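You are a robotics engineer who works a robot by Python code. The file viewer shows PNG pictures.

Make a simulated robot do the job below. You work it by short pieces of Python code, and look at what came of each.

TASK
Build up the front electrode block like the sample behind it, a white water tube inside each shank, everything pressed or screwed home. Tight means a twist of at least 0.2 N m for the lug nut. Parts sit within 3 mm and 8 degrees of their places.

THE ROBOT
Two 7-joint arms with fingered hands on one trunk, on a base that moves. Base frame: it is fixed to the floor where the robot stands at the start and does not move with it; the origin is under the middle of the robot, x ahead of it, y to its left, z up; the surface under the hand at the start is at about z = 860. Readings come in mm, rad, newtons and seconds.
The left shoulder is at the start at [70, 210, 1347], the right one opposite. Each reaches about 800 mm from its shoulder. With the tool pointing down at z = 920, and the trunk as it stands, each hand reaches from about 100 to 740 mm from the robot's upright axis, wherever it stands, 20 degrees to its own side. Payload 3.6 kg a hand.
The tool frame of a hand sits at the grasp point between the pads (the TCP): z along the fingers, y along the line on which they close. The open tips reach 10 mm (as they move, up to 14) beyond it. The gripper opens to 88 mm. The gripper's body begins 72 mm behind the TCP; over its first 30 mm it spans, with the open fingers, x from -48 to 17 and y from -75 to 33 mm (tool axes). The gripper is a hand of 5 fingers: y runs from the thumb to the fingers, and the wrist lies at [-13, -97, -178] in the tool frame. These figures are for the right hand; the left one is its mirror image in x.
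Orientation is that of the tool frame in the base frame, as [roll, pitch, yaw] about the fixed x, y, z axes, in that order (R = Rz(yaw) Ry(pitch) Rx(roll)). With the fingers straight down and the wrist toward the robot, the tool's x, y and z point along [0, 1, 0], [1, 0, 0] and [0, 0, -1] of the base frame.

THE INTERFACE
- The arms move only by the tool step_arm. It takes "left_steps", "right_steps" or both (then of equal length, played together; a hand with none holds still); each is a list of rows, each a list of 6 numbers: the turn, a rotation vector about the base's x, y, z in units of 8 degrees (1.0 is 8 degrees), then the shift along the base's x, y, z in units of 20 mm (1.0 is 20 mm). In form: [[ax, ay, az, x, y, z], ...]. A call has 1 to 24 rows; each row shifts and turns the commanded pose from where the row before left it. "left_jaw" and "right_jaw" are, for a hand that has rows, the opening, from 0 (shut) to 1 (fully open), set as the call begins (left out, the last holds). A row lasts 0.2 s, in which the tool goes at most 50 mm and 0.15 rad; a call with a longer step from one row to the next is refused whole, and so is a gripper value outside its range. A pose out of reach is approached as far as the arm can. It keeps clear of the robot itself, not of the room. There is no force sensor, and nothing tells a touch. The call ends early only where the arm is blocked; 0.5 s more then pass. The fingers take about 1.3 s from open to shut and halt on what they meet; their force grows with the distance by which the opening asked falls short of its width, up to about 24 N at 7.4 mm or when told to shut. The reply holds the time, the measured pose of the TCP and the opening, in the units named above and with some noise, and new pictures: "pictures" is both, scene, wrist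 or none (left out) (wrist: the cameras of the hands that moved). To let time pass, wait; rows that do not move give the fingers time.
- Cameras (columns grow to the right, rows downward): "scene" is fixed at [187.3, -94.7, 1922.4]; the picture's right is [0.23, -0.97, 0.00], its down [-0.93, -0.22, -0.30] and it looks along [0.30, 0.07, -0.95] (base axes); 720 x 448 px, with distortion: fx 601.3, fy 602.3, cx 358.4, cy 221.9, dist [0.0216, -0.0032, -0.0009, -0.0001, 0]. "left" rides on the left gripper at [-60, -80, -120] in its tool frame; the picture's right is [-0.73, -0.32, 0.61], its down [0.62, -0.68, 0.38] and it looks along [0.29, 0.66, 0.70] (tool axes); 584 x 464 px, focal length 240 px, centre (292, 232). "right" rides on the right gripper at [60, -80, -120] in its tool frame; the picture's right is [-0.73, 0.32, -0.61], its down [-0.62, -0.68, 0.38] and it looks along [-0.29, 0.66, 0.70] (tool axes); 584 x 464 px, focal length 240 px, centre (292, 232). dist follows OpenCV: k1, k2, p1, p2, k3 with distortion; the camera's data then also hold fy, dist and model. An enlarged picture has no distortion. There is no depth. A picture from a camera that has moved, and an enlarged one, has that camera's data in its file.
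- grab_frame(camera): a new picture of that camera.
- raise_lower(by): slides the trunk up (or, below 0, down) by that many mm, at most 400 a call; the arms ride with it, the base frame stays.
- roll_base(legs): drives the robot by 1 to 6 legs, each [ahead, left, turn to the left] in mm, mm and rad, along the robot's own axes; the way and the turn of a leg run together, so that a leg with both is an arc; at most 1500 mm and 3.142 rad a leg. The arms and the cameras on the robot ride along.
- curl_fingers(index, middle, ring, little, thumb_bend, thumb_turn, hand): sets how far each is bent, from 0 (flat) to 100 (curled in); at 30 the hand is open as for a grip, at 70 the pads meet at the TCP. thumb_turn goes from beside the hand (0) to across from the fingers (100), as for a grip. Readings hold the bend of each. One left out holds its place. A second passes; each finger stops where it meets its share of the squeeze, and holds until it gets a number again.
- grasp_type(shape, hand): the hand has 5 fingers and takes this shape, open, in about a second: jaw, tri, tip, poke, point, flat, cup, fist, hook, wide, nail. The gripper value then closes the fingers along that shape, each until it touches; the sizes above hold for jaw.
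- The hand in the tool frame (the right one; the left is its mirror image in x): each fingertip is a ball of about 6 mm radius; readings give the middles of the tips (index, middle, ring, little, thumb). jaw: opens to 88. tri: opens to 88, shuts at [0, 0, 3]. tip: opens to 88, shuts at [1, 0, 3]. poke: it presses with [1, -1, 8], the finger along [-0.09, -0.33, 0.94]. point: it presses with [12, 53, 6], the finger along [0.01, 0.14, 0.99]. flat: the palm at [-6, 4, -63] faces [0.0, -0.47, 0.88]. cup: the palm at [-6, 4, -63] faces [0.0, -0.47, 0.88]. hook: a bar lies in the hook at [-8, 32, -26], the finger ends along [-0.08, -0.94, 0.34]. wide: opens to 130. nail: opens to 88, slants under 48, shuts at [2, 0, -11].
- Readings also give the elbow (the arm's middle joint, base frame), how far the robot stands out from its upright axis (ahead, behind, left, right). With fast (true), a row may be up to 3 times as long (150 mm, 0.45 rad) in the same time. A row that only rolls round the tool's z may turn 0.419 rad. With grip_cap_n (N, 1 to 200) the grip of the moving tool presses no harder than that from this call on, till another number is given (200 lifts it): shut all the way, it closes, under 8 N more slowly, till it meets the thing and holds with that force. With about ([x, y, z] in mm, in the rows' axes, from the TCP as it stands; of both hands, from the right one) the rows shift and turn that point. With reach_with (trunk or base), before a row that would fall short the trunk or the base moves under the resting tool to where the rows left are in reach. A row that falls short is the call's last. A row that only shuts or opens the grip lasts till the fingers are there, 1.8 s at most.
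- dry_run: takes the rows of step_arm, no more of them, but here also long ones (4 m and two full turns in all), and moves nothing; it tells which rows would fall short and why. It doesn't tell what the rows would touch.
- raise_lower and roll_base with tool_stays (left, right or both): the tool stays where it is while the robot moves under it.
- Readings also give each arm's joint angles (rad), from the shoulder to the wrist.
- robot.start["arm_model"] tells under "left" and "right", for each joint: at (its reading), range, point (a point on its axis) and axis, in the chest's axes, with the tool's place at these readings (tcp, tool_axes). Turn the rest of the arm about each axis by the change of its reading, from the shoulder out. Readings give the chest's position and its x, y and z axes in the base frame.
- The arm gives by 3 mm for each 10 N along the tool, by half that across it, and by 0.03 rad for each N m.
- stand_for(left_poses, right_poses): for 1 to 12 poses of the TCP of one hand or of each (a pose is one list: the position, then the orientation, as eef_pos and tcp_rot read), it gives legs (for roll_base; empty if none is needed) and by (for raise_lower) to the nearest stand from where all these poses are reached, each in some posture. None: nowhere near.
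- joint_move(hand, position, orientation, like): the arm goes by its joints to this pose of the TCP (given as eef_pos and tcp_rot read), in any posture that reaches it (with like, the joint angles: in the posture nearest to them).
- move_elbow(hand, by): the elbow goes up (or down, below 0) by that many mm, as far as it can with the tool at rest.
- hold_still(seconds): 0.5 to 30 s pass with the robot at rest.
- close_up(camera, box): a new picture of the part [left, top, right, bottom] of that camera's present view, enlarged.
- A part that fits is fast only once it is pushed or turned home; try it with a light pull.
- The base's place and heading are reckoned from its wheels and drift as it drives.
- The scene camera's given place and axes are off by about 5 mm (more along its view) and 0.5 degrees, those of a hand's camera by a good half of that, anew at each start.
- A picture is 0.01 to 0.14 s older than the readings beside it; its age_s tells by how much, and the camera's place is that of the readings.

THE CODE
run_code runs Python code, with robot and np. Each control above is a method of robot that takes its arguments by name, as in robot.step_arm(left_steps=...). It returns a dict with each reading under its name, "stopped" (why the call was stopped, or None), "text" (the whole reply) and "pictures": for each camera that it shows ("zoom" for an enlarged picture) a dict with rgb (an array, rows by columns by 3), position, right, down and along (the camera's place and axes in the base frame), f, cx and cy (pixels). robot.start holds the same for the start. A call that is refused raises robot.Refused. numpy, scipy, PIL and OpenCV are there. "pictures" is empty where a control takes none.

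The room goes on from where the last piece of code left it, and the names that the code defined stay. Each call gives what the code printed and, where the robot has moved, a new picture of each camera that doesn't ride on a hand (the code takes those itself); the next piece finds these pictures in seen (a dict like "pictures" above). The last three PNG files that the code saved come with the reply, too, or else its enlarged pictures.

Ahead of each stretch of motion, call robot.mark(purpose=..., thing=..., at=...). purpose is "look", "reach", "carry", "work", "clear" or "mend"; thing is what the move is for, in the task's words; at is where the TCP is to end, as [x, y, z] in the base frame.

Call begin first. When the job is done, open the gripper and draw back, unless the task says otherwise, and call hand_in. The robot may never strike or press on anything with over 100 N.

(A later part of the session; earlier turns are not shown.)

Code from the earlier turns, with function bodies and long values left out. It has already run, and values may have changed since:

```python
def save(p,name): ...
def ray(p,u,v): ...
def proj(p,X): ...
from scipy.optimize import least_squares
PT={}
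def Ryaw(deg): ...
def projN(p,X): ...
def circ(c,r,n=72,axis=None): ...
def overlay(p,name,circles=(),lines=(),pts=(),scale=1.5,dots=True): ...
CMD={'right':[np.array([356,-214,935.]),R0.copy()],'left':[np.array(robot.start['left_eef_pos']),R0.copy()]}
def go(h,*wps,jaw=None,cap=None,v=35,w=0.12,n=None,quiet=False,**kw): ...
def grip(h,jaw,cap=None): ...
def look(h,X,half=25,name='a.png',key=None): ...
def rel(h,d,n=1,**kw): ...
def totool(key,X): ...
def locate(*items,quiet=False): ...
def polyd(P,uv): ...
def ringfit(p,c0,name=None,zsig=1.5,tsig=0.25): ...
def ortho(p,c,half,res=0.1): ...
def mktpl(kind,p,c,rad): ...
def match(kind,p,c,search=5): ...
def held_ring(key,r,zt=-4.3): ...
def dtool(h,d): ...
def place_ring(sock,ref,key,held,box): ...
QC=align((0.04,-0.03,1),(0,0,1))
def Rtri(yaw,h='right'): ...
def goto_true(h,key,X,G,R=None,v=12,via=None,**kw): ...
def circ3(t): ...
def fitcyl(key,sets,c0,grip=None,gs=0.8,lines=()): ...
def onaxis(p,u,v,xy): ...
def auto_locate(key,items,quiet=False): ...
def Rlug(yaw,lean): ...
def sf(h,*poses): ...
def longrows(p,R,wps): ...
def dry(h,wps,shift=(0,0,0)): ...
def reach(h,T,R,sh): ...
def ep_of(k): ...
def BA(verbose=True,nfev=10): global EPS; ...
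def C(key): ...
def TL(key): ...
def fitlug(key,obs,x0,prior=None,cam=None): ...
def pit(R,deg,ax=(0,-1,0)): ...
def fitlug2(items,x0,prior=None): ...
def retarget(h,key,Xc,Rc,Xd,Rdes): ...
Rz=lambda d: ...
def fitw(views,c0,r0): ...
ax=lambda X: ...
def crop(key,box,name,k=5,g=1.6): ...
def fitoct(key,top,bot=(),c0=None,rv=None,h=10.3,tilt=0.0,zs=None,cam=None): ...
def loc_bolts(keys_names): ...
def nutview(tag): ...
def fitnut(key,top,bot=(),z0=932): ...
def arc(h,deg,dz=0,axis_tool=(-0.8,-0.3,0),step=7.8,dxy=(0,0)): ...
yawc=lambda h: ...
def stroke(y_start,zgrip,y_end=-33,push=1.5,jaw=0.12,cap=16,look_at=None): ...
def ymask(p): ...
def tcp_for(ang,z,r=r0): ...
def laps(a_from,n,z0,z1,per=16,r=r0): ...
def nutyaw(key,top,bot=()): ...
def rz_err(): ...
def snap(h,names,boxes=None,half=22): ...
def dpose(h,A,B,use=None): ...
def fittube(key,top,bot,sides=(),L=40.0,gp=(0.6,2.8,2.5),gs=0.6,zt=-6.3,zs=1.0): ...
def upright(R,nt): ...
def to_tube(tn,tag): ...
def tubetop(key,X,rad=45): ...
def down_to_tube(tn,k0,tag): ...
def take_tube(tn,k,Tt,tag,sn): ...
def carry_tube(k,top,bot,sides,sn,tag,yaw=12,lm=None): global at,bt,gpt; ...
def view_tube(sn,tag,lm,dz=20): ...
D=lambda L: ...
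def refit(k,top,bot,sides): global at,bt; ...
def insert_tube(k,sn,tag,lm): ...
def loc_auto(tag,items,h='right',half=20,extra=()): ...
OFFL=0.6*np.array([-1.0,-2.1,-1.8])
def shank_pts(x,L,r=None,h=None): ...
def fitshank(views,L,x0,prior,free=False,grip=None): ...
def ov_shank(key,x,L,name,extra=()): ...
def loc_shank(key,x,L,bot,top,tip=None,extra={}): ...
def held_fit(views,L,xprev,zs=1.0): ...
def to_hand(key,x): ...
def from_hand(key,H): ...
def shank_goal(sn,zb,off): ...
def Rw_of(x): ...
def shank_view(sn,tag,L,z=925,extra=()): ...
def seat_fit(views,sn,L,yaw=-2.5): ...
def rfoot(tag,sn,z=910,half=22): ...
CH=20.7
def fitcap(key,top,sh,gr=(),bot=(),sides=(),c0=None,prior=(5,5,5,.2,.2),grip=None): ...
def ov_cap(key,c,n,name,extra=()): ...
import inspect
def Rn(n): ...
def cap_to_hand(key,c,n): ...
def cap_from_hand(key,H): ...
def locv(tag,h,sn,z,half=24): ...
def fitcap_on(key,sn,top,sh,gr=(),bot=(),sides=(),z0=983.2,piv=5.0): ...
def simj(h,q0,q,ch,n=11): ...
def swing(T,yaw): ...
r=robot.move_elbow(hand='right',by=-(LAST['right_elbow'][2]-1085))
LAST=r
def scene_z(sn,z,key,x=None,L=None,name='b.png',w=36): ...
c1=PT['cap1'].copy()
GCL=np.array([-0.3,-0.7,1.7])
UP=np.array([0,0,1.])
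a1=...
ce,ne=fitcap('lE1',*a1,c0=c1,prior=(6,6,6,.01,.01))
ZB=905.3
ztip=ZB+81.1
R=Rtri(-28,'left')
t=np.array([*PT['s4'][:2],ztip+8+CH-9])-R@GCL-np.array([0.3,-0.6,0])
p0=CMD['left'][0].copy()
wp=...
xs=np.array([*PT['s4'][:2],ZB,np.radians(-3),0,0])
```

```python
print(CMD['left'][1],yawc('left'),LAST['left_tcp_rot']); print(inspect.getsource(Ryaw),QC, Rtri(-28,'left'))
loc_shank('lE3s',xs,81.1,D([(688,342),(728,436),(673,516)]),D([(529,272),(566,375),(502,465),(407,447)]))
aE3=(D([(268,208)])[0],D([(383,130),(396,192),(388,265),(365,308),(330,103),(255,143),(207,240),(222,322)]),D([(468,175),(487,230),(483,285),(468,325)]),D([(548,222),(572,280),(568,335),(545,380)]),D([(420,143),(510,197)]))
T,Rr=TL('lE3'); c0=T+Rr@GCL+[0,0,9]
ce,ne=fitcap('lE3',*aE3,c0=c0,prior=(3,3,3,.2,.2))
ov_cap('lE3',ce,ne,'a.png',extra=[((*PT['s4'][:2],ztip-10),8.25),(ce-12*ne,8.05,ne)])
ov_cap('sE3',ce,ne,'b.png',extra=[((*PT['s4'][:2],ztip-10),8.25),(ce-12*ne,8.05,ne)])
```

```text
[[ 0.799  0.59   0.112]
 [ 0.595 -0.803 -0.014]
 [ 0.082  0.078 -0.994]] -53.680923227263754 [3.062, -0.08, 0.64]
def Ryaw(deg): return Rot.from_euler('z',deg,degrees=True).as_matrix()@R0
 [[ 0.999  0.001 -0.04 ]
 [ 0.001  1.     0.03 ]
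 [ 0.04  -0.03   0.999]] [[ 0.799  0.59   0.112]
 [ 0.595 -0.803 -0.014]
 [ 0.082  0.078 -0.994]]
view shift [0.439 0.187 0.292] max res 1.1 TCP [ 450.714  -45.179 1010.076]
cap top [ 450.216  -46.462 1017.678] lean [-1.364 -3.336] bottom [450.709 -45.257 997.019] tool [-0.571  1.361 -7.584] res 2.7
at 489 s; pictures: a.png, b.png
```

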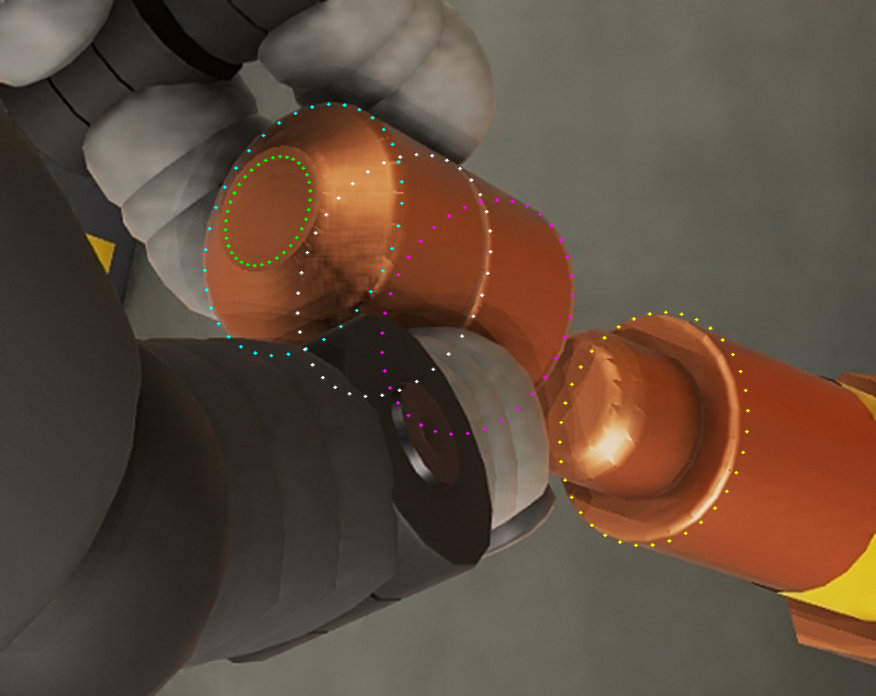

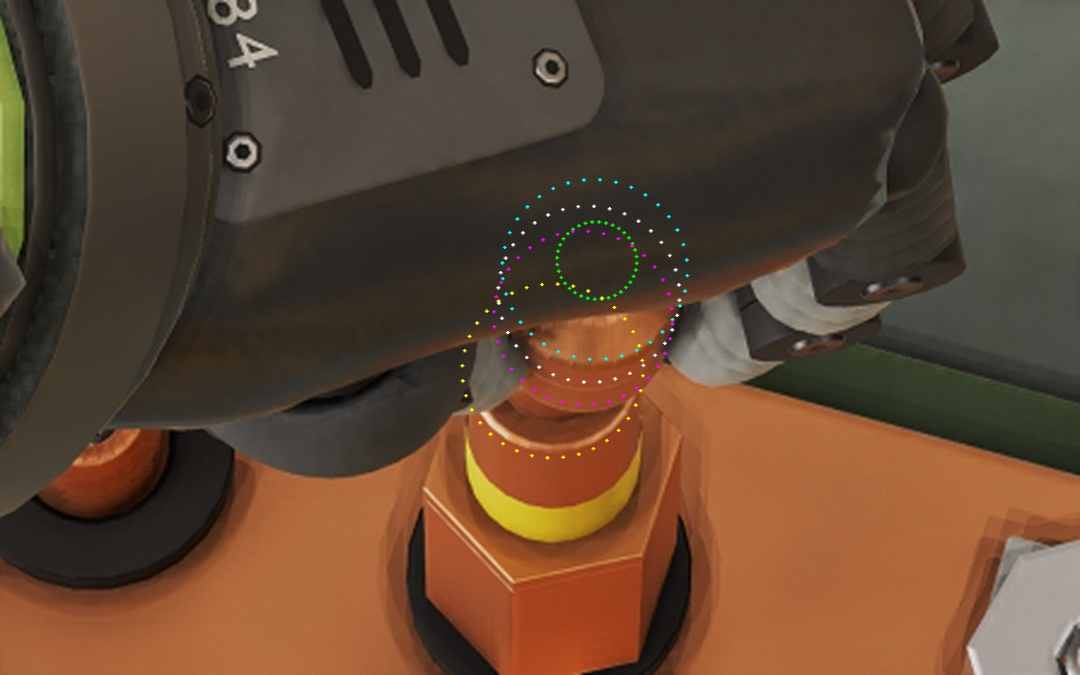

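```python
R0=np.array([[0,1,0],[1,0,0],[0,0,-1.]])
print(Rtri(-25,'left'))
def fitcap2(views,c0,prior=(3,3,3,.2,.2)):
    cams=[C(v[0]) for v in views]
    def f(x):
        n=np.array([x[3],x[4],1.]); n/=np.linalg.norm(n); e=[]
        for p,(k,top,sh,gr,bot,sides) in zip(cams,views):
            if top is not None: e+=list((proj(p,x[:3])-top)/2.5)
            for uvs,rad,off in ((sh,8.1,-3.3),(gr,8.0,-12.0),(bot,8.0,-CH)):
                if len(uvs): e+=list(polyd(projN(p,circ(x[:3]+n*off,rad,72,n)),np.array(uvs,float))/1.5)
            for uv in sides:
                o,d=ray(p,*uv); m=np.cross(d,n); m/=np.linalg.norm(m); e.append((abs((o-x[:3])@m)-8.05)/0.15)
        return np.array(e+list((x-np.array([*c0,0,0]))/np.array(prior)))
    s=least_squares(f,[*c0,0,0],x_scale=[1,1,1,.05,.05],loss='soft_l1'); x=s.x; n=np.array([x[3],x[4],1.]); n/=np.linalg.norm(n)
    print('cap top',x[:3],'lean',np.degrees(n[:2]),'bottom',x[:3]-CH*n,'tool',totool(views[0][0],x[:3]),'res',np.abs(s.fun).max().round(1)); return x[:3],n
ce,ne=fitcap2([('lE3',*aE3),('sE3',None,D([(545,352),(590,360),(635,350),(665,325)]),D([(550,380),(590,388),(640,372)]),D([(540,400),(585,411),(625,403),(655,375)]),[])],ce)
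HC=cap_to_hand('lE3',ce,ne)
t,Rd=retarget('left','lE3',ce-CH*ne,Rn(ne),[*PT['s4'][:2],ztip+2],np.eye(3)); print(t-CMD['left'][0])
go('left',(t,Rd),n=3); print(LAST['left_fingertips'])
look('left',(*PT['s4'][:2],ztip+4),half=28,name='a.png',key='lE4')
look('left',(*PT['s4'][:2],945),half=45,name='b.png',key='lE4s')
loc_auto('E4',[('bolt','bFR')],h='left'); ov_shank('lE4s',xs,81.1,'b.png')
c4,n4=cap_from_hand('lE4',HC); print(c4-CH*n4,np.degrees(n4[:2]))
ov_cap('lE4',c4,n4,'a.png',extra=[((*PT['s4'][:2],ztip-10),8.0),(c4-12*n4,8.05,n4)])
scene_z('s4',985,'sE4',name='c.png',w=24); ov_cap('sE4',c4,n4,'c.png',extra=[((*PT['s4'][:2],ztip-10),8.0)])
```

```text
[[ 0.422  0.906  0.044]
 [ 0.906 -0.423  0.024]
 [ 0.04   0.03  -0.999]]
cap top [ 449.497  -46.137 1018.554] lean [-1.069 -2.452] bottom [449.883 -45.251 997.876] tool [-0.885  0.748 -8.54 ] res 2.4
[ 1.353  3.323 -9.508]
left cmd [452.525 -38.887 998.36 ] meas [ 453.1  -41.7 1000.1] err [ 0.575 -2.813  1.74 ] rot err [ 0.061  0.064 -0.151] w 8.0 elb [475.7, 314.2, 1268.3] t 490.0
[[-8.3, 10.0, 4.1], [6.8, 9.3, 2.6], [21.6, -5.3, -51.8], [31.7, -5.6, -56.1], [0.2, -11.0, 3.5]]
[('bFR', 0.86, [-0.7, -0.2])]
view shift [ 0.679  0.188 -0.003] max res 0.1 TCP [ 452.748  -41.429 1000.332]
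[451.676 -41.936 988.162] [ 0.063 -0.411]
at 490 s; pictures: scene, b.png, a.png, c.png
```

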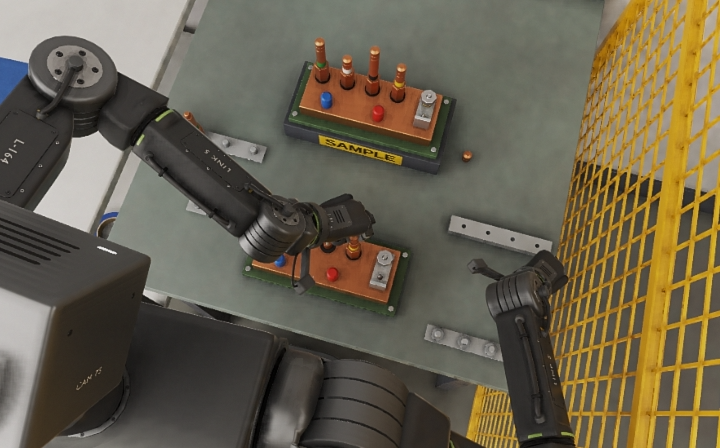

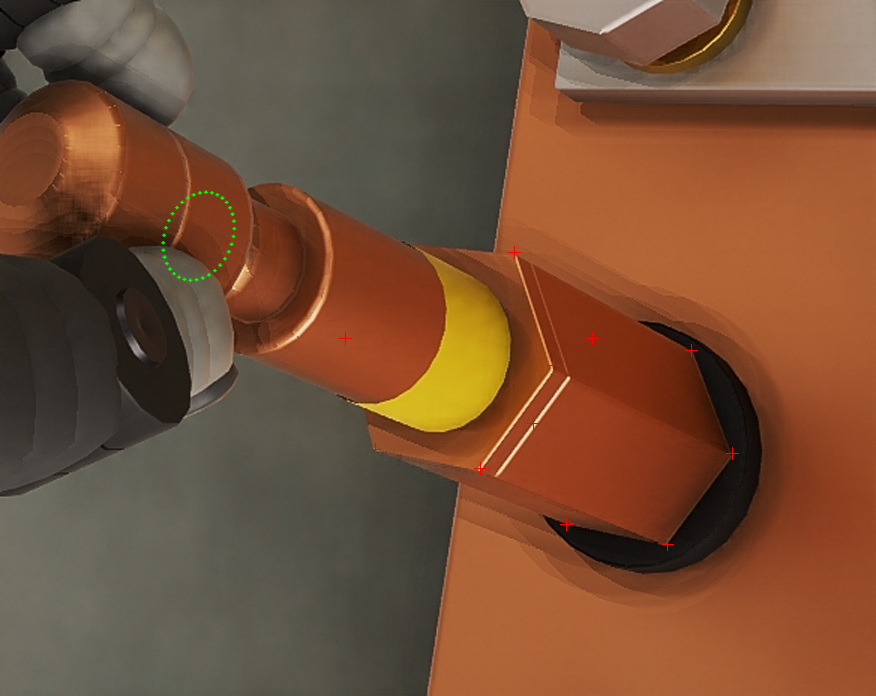

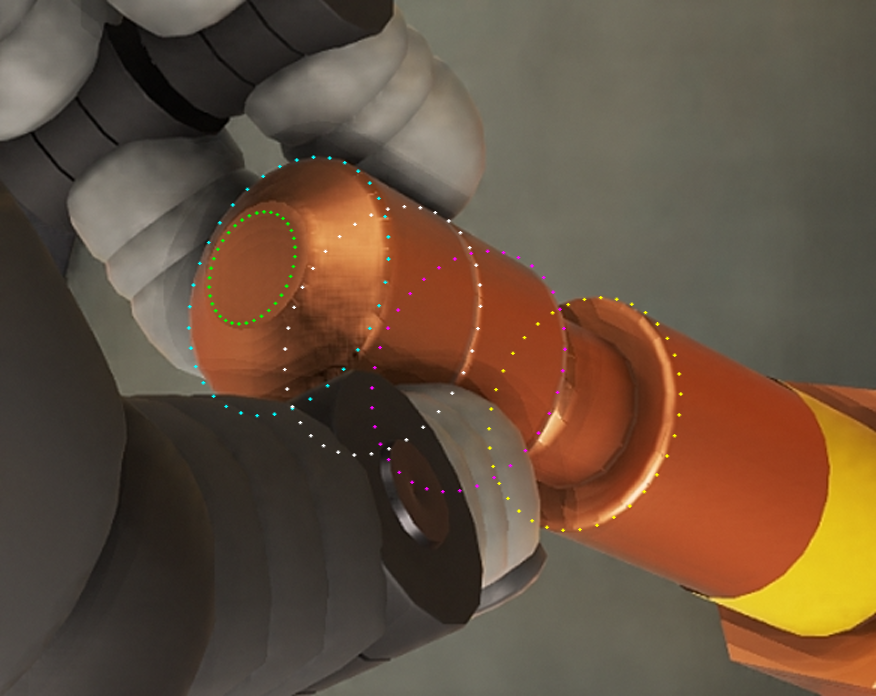

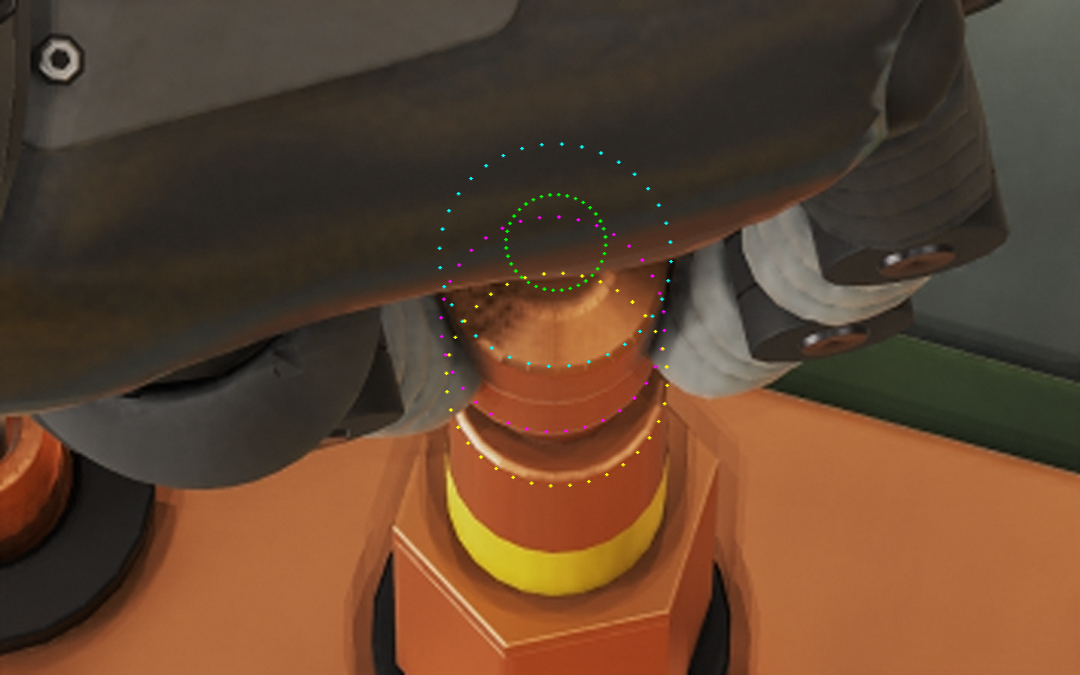

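```python
robot.mark(purpose='work',thing='press the copper cap home on the yellow shank',at=[452,-42,988])
p0=CMD['left'][0].copy()
go('left',p0+[-0.4,-0.4,-2],p0+[-0.4,-0.4,-13.5],n=6); print(LAST['left_fingertips'])
home=np.array([*PT['s4'][:2],ztip-10+CH])
look('left',(*PT['s4'][:2],ztip-2),half=28,name='a.png',key='lE5')
loc_auto('E5',[('bolt','bFR')],h='left')
c4,n4=cap_from_hand('lE5',HC); print(c4-CH*n4,np.degrees(n4[:2]))
ov_cap('lE5',home,UP,'a.png')
scene_z('s4',980,'sE5',name='c.png',w=24); ov_cap('sE5',home,UP,'c.png')
```

```text
left cmd [452.125 -39.287 984.86 ] meas [450.8 -40.5 986.5] err [-1.325 -1.213  1.64 ] rot err [ 0.016  0.029 -0.21 ] w 7.8 elb [472.8, 312.3, 1260.5] t 491.5
[[-8.4, 9.8, 3.1], [7.3, 8.2, 1.6], [21.6, -5.3, -51.8], [31.7, -5.6, -56.1], [-1.2, -10.3, 2.3]]
[('bFR', 0.86, [1.2, -0.1])]
view shift [-1.142  0.007 -0.169] max res 0.2 TCP [452.423 -41.716 987.897]
[451.338 -42.234 975.729] [ 0.123 -0.349]
at 491 s; pictures: scene, a.png, c.png
```

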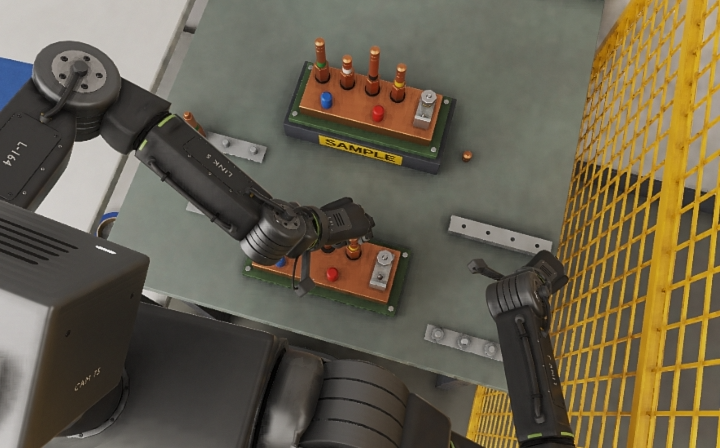

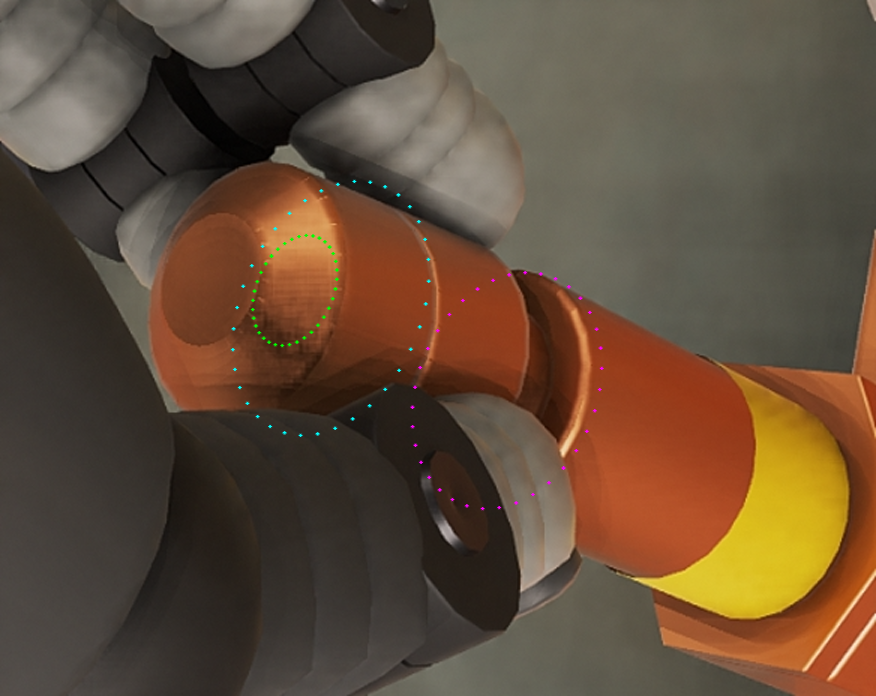

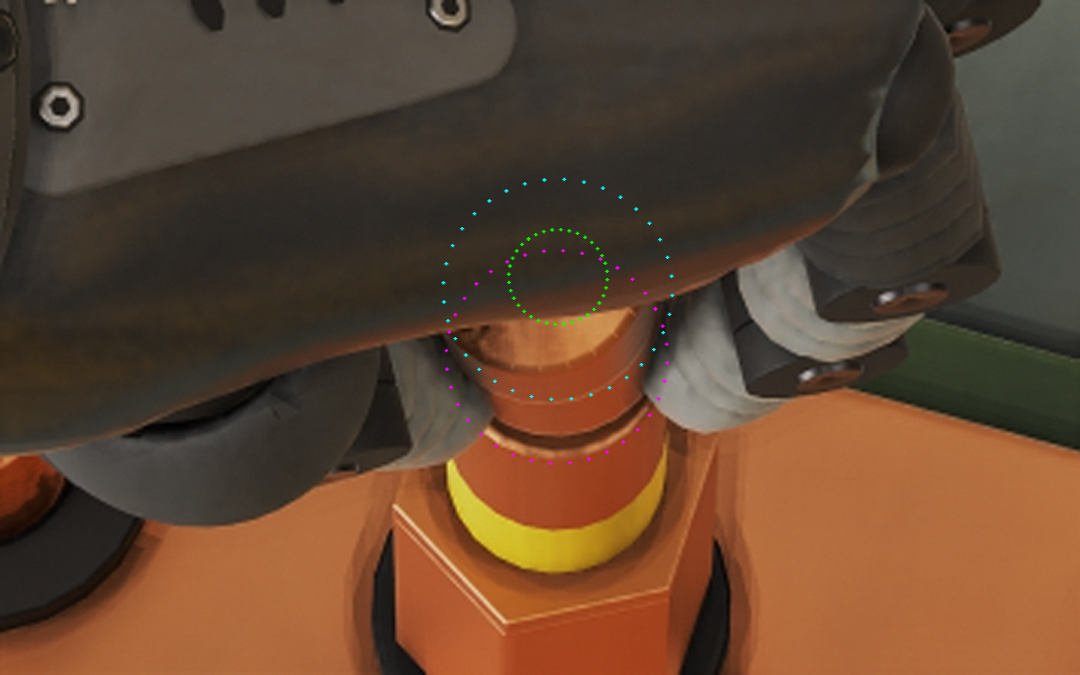

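```python
c5,n5=fitcap2([('lE5',D([(210,280)])[0],D([(322,185),(341,255),(335,330),(305,385),(275,163),(200,200),(150,310),(165,390)]),D([(410,215),(436,280),(432,345),(420,380)]),D([(505,262),(527,320),(527,370),(518,398)]),D([(360,192),(460,237)])),('sE5',None,D([(500,357),(545,369),(600,350),(635,315)]),D([(510,394),(560,400),(620,375)]),D([(510,428),(560,436),(620,415)]),[])],home+[0,0,6])
R=Rtri(-50,'left'); GK=np.array([-0.6,-0.2,2.0])
offL=np.array([0.3,-2.3,2.0])
p0=CMD['left'][0].copy()
t=np.array([*PT['s4'][:2],c5[2]+8])-R@GK-offL; print(t-p0)
go('left',p0+[0,0,1.5],n=1,jaw=0.2,cap=24,quiet=True)
go('left',(t,R),v=12,quiet=True)
grip('left',0.0,24)
look('left',(*PT['s4'][:2],c5[2]),half=28,name='a.png',key='lE6')
loc_auto('E6',[('bolt','bFR')],h='left')
T,Rr=TL('lE6'); tp=(np.array(LAST['left_fingertips'])[[0,1,4]]+OFFL)@Rr.T+T; print(tp)
overlay(C('lE6'),'a.png',circles=[(c5,3.5,n5),(c5-3.3*n5,8.1,n5)]+[(a,6,C('lE6')['along']) for a in tp])
scene_z('s4',1000,'sE6',name='c.png',w=24); overlay(C('sE6'),'c.png',circles=[(c5,3.5,n5),(c5-3.3*n5,8.1,n5)]+[(a,6,C('sE6')['along']) for a in tp])
```

```text
cap top [ 450.909  -40.756 1004.442] lean [-0.343  4.214] bottom [451.033 -42.278 983.799] tool [  0.004  -0.023 -16.642] res 2.1
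[-0.928 -0.636 27.61 ]
left cmd [ 451.197  -39.923 1012.47 ] meas [ 448.4  -40.8 1013.2] err [-2.797 -0.877  0.73 ] rot err [ 0.005 -0.148 -0.103] w 0.0 elb [478.9, 301.9, 1281.2] t 494.7
  tips [[-7.2, 1.9, 2.5], [8.3, 3.1, 2.4], [20.5, -6.4, -48.1], [30.4, -7.1, -54.4], [0.9, -1.3, 2.4]]
[('bFR', 0.87, [1.2, 0.2])]
view shift [-1.153 -0.212 -0.053] max res 0.2 TCP [ 450.313  -40.741 1013.19 ]
[[ 444.816  -46.228 1011.478]
 [ 457.463  -37.22  1012.244]
 [ 448.974  -38.582 1011.799]]
at 495 s; pictures: scene, a.png, c.png
```

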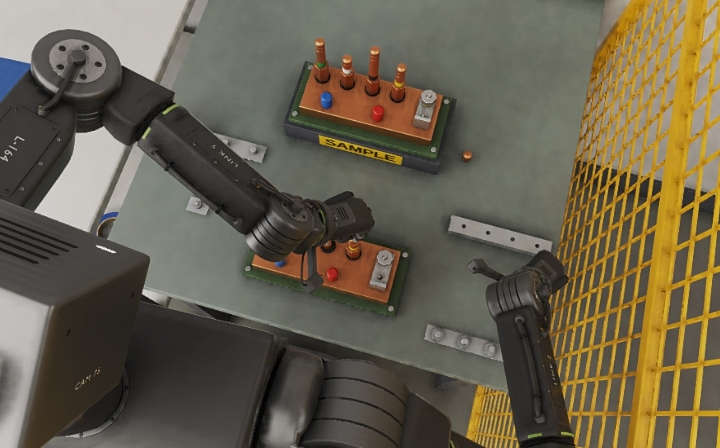

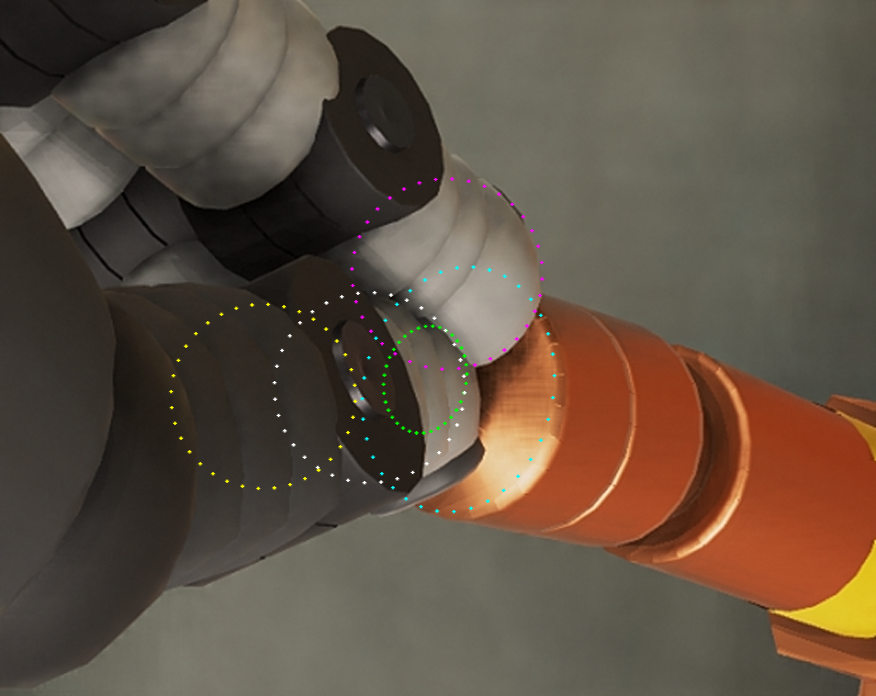

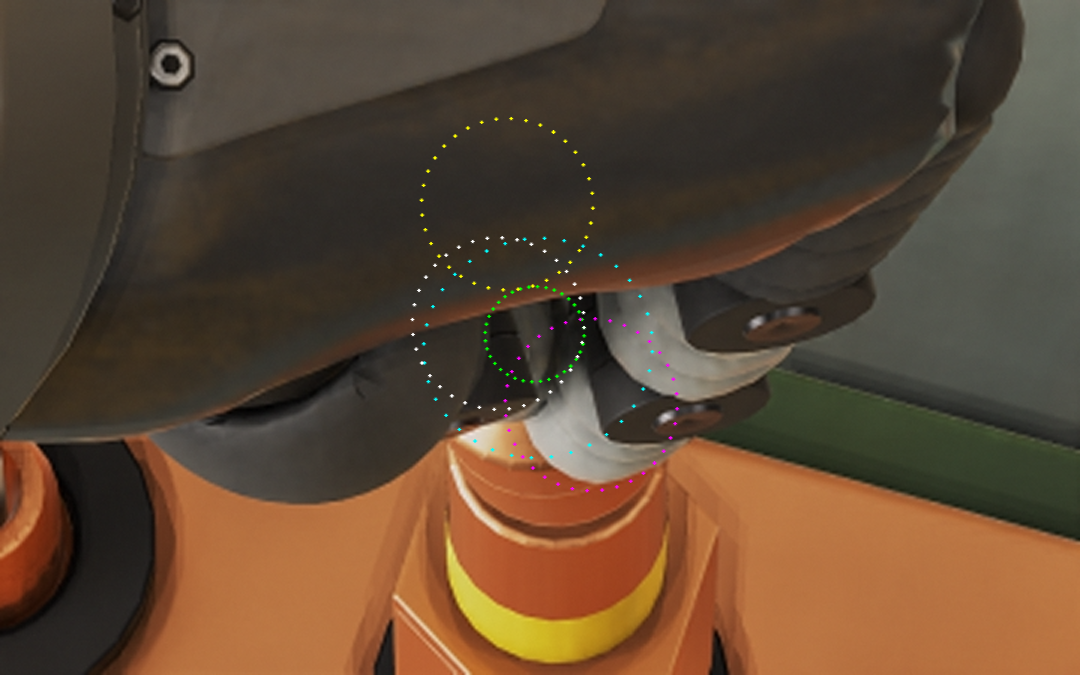

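```python
p0=CMD['left'][0].copy()
go('left',p0+[1.6,-3.4,0],n=1,quiet=True)
go('left',p0+[1.6,-3.4,-14],n=5); print(LAST['left_fingertips'])
look('left',(*PT['s4'][:2],990),half=28,name='a.png',key='lE7')
loc_auto('E7',[('bolt','bFR')],h='left')
T,Rr=TL('lE7'); tp=(np.array(LAST['left_fingertips'])[[0,1,4]]+OFFL)@Rr.T+T; print(tp)
ov_cap('lE7',home,UP,'a.png')
scene_z('s4',990,'sE7',name='c.png',w=24); ov_cap('sE7',home,UP,'c.png')
```

```text
left cmd [452.797 -43.323 998.47 ] meas [ 451.   -47.  1004.1] err [-1.797 -3.677  5.63 ] rot err [-0.171 -0.295 -0.227] w 0.0 elb [474.8, 299.1, 1280.1] t 497.5
[[-6.1, -4.2, 0.7], [8.2, -6.7, -3.1], [21.1, -4.0, -52.5], [30.4, -5.8, -58.3], [-0.2, 8.9, -1.9]]
[('bFR', 0.87, [-1.7, -0.9])]
view shift [ 1.665  0.799 -0.139] max res 0.3 TCP [ 453.195  -46.575 1003.881]
[[ 444.544  -46.679 1003.812]
 [ 453.707  -35.592 1008.09 ]
 [ 457.318  -52.95  1007.081]]
at 498 s; pictures: scene, a.png, c.png
```

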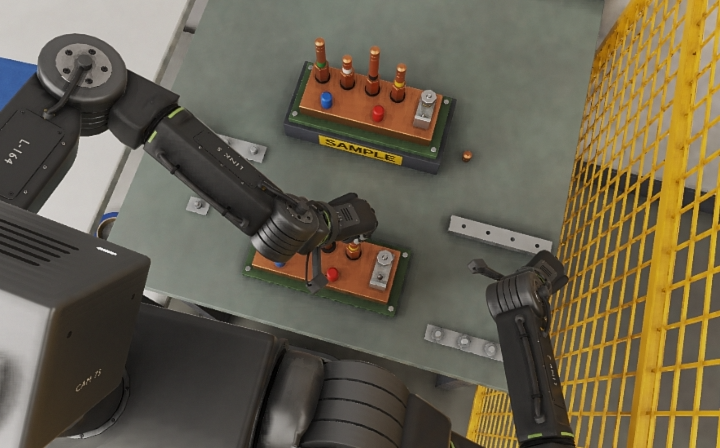

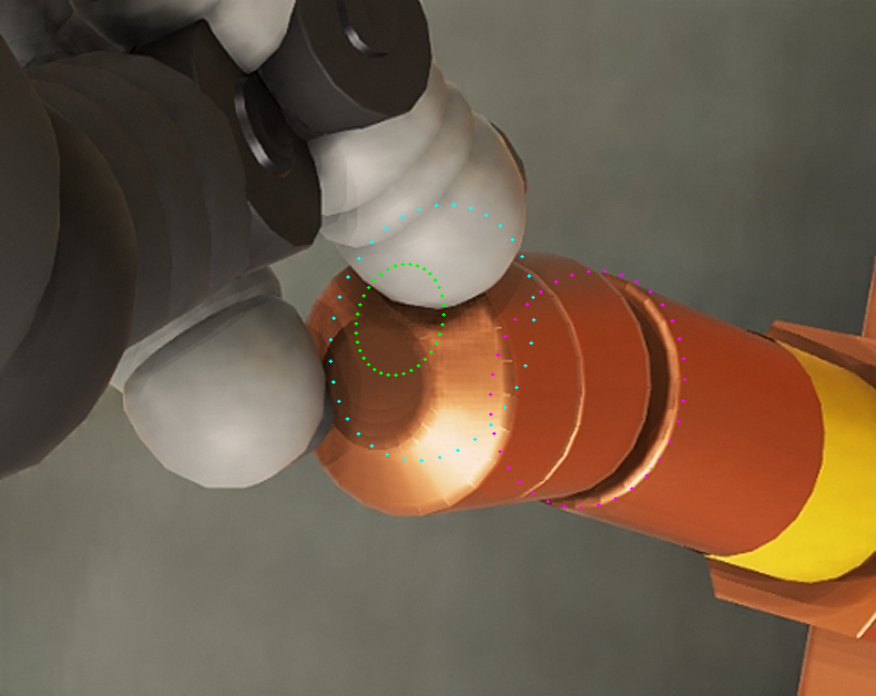

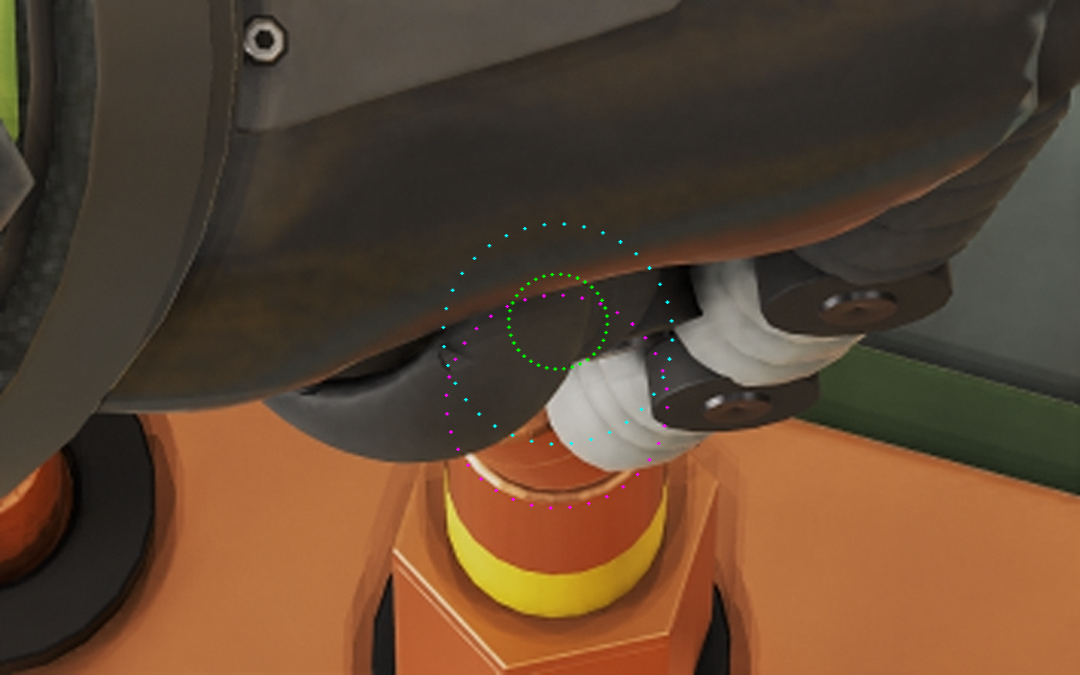

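```python
robot.mark(purpose='mend',thing='copper cap tilted on the yellow shank',at=[440,-25,1012])
c7,n7=fitcap_on('lE7','s4',D([(375,385)])[0],D([(505,345),(508,410),(480,470),(445,503),(400,514),(340,488),(308,340),(325,285)]),D([(545,280),(578,350),(578,430),(545,485)]),D([(610,272),(645,340),(648,410),(620,465),(575,493)]),D([(480,503)]),z0=1000)
p0=CMD['left'][0].copy()
go('left',p0+[0,0,16],n=3,quiet=True)
GiL=np.array([-7,18.8,2.8])+OFFL
R=CMD['left'][1]
t=np.array([c7[0],c7[1],c7[2]+6+4])-R@GiL-np.array([0,-1.5,1.0]); print(t-CMD['left'][0])
go('left',np.array([t[0],t[1],max(t[2],CMD['left'][0][2]-1)]),n=3,jaw=0.3,cap=24); print(LAST['left_fingertips'])
look('left',(*PT['s4'][:2],993),half=30,name='a.png',key='lE8')
loc_auto('E8',[('bolt','bFR')],h='left')
T,Rr=TL('lE8'); ti=T+Rr@(np.array(LAST['left_fingertips'][0])+OFFL); print(ti)
overlay(C('lE8'),'a.png',circles=[(c7,3.5,n7),(c7-3.3*n7,8.1,n7),(ti,6,C('lE8')['along'])])
scene_z('s4',990,'sE8',name='c.png',w=24); overlay(C('sE8'),'c.png',circles=[(c7,3.5,n7),(c7-3.3*n7,8.1,n7),(ti,6,C('sE8')['along'])])
```

```text
cap top [ 449.867  -38.159 1000.074] lean [-4.638 12.806] bottom [451.543 -42.785 979.967] res 3.9
[-8.462 24.981 -3.9  ]
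left cmd [ 444.334  -18.342 1013.47 ] meas [ 443.2  -19.5 1014.4] err [-1.134 -1.158  0.93 ] rot err [-0.083 -0.222 -0.222] w 9.7 elb [474.2, 323.0, 1283.4] t 500.3
[[-5.1, -1.7, -2.6], [8.1, -3.0, -5.8], [20.6, -6.0, -46.8], [31.1, -6.4, -52.4], [1.7, 6.4, -4.1]]
[('bFR', 0.87, [1.3, 0.5])]
view shift [-1.258 -0.451  0.044] max res 0.2 TCP [ 444.346  -19.064 1015.159]
[ 437.895  -20.472 1018.514]
at 505 s; pictures: scene, a.png, c.png
```

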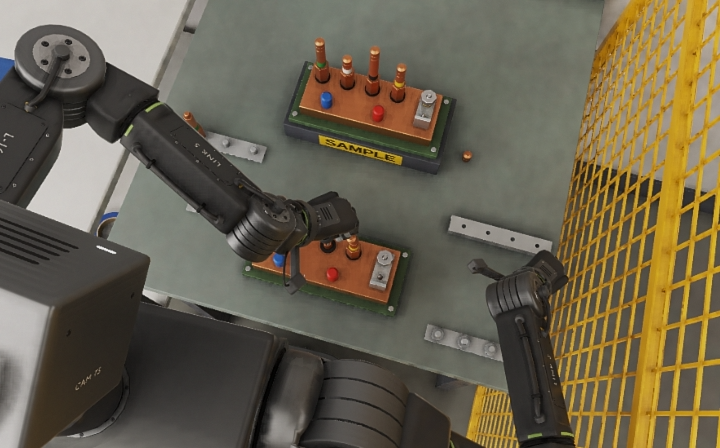

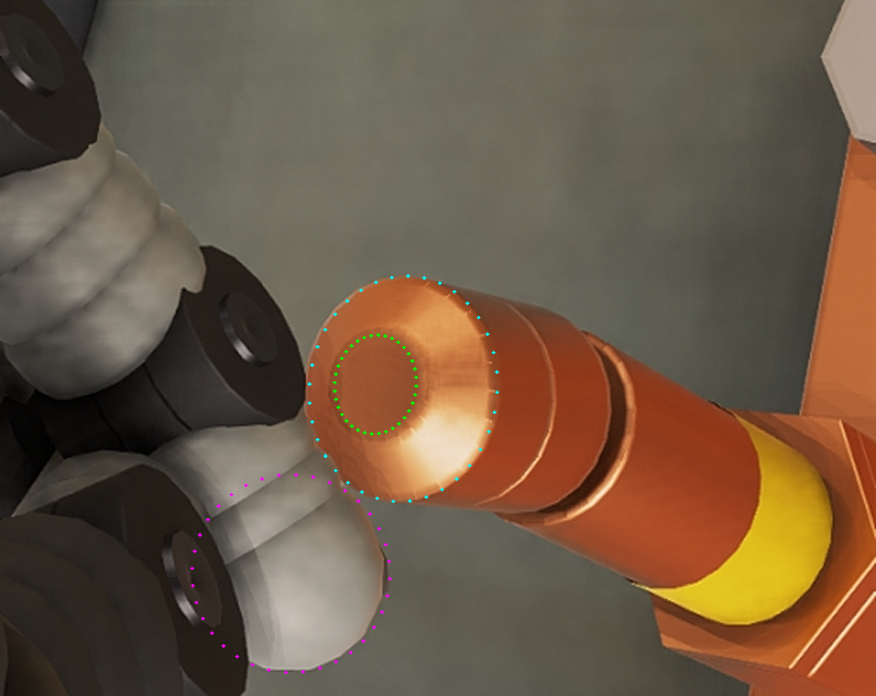

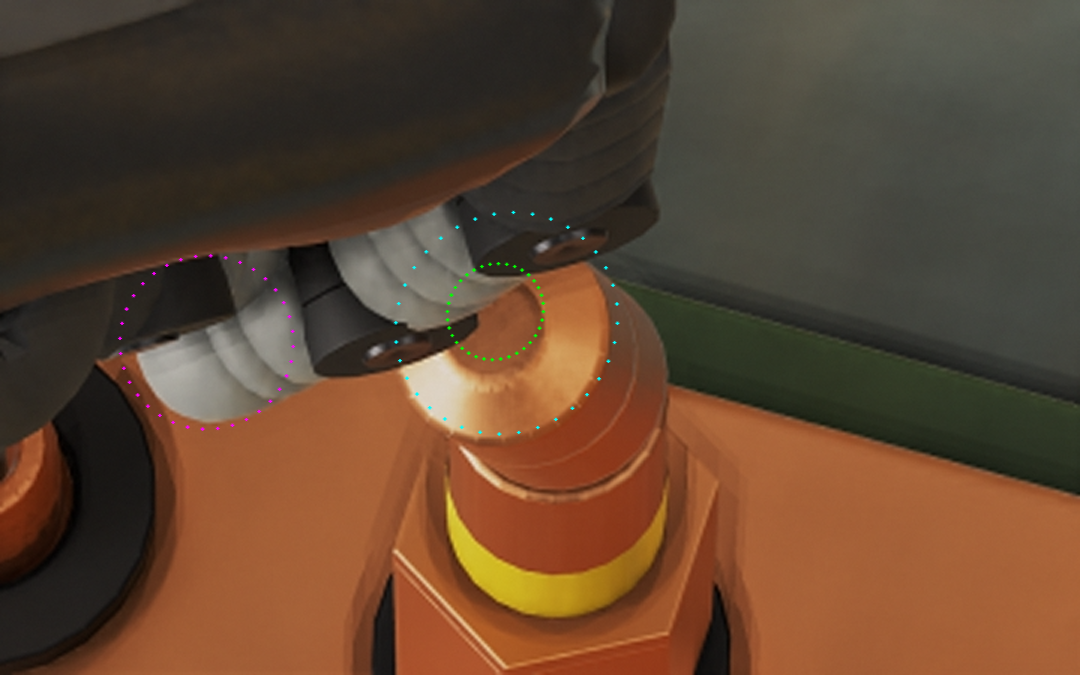

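```python
r=robot.grab_frame(camera='left'); print(r['left_bend'],r['left_fingertips'],r['left_width'],r['time_s']); save(r['pictures']['left'],'a.png')
look('left',TL('lE8')[0]+[0,0,10],half=45,name='b.png')
```

```text
Traceback (most recent call last):
  File "code338", line 1, in <module>
    r=robot.grab_frame(camera='left'); print(r['left_bend'],r['left_fingertips'],r['left_width'],r['time_s']); save(r['pictures']['left'],'a.png')
                                             ~^^^^^^^^^^^^^
KeyError: 'left_bend'
at 507 s; pictures: none, as the robot has not moved
```

```python
print(list(r.keys()), LAST['left_bend'])
save(robot.grab_frame(camera='left')['pictures']['left'],'a.png')
z=look('left',TL('lE8')[0]+[0,0,5],half=45,name='b.png')
```

```text
['stopped', 'text', 'taken', 'pictures'] [74.0, 76.0, 95.0, 96.0, 79.0, 100.0]
at 510 s; pictures: a.png, b.png
```

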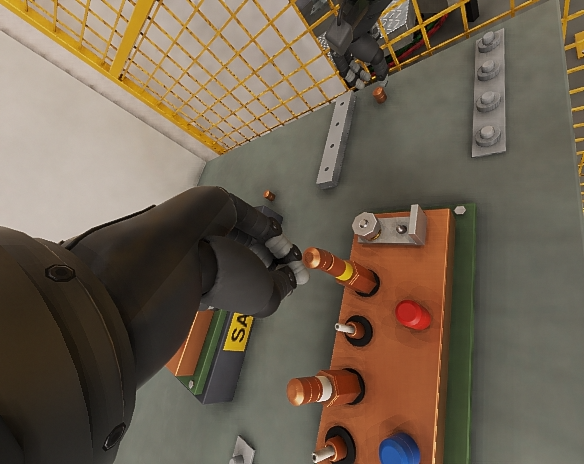

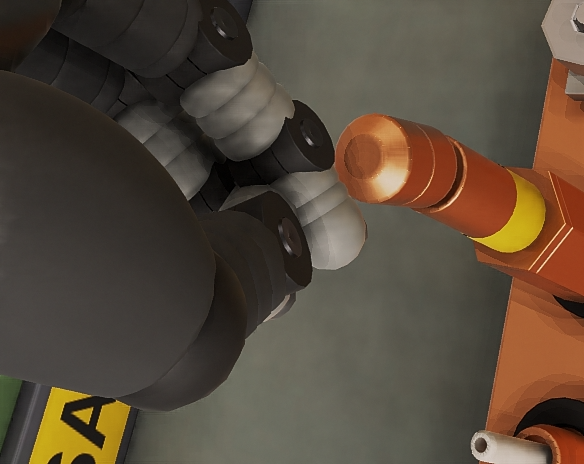

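```python
r=robot.curl_fingers(hand='left',index=56,middle=56,thumb_bend=82); LAST=r
print(r['stopped'],r['left_bend'],r['left_fingertips'],r['time_s'])
z=look('left',TL('lE8')[0]+[0,0,5],half=45,name='b.png')
```

```text
None [73.0, 75.0, 95.0, 96.0, 81.0, 100.0] [[-5.3, 1.0, -1.5], [9.2, -0.6, -6.1], [20.6, -6.0, -46.8], [31.1, -6.4, -52.4], [1.0, 9.6, -5.0]] 513.2
at 513 s; pictures: scene, b.png
```

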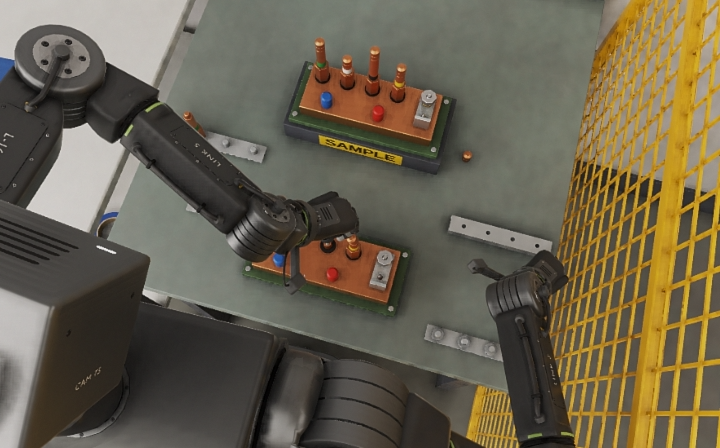

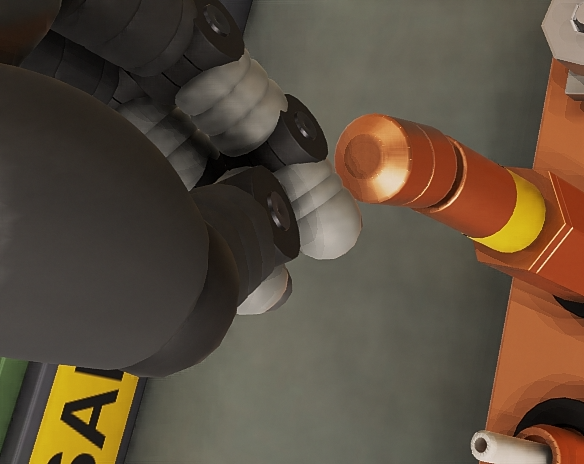

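```python
r=robot.curl_fingers(hand='left',thumb_bend=96); LAST=r
print(r['stopped'],r['left_bend'],r['left_fingertips'],r['time_s'])
z=look('left',TL('lE8')[0]+[0,0,5],half=45,name='b.png')
```

```text
None [53.0, 57.0, 95.0, 96.0, 89.0, 100.0] [[-7.1, 24.1, 3.8], [8.1, 21.3, 2.4], [20.6, -6.0, -46.8], [31.1, -6.4, -52.4], [-5.2, 21.4, -15.4]] 514.5
at 515 s; pictures: scene, b.png
```

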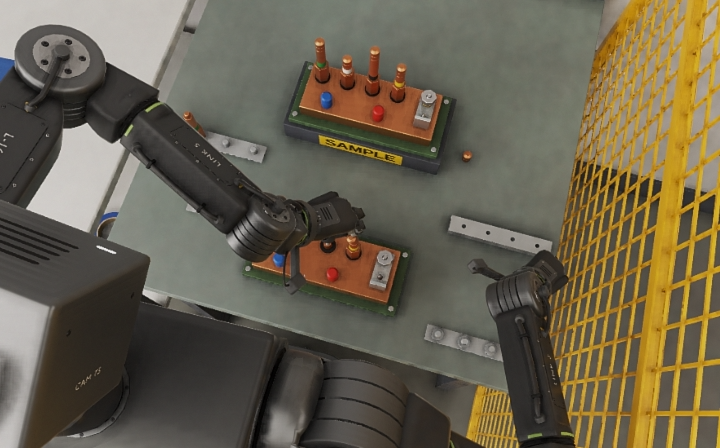

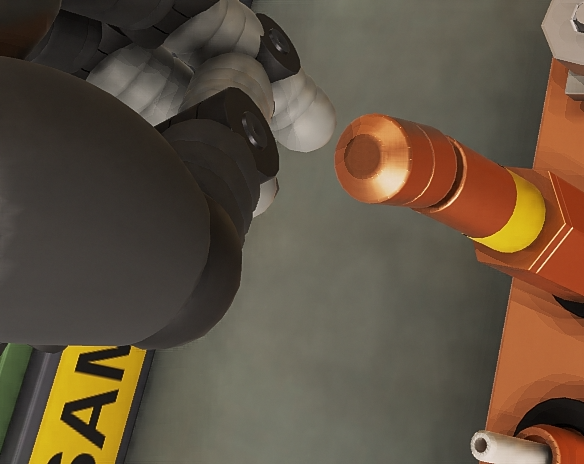

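```python
r=robot.curl_fingers(hand='left',thumb_bend=58,index=56,middle=57); LAST=r
print(r['stopped'],r['left_bend'],r['left_fingertips'],r['time_s'])
look('left',(*PT['s4'][:2],997),half=30,name='a.png',key='lE9')
loc_auto('E9',[('bolt','bFR')],h='left')
T,Rr=TL('lE9'); ti=T+Rr@(np.array(LAST['left_fingertips'][0])+OFFL); print(ti)
overlay(C('lE9'),'a.png',circles=[(c7,3.5,n7),(c7-3.3*n7,8.1,n7),(ti,6,C('lE9')['along'])])
scene_z('s4',995,'sE9',name='c.png',w=24); overlay(C('sE9'),'c.png',circles=[(c7,3.5,n7),(c7-3.3*n7,8.1,n7),(ti,6,C('sE9')['along'])])
```

```text
None [56.0, 56.0, 95.0, 96.0, 58.0, 100.0] [[-4.8, 21.0, 2.5], [8.1, 21.3, 2.4], [20.6, -6.0, -46.8], [31.1, -6.4, -52.4], [0.1, -21.0, 2.9]] 515.6
[('bFR', 0.87, [1.3, 0.6])]
view shift [-1.264 -0.527  0.082] max res 0.2 TCP [ 444.34   -19.145 1015.097]
[ 452.92   -37.75  1014.051]
at 516 s; pictures: scene, a.png, c.png
```

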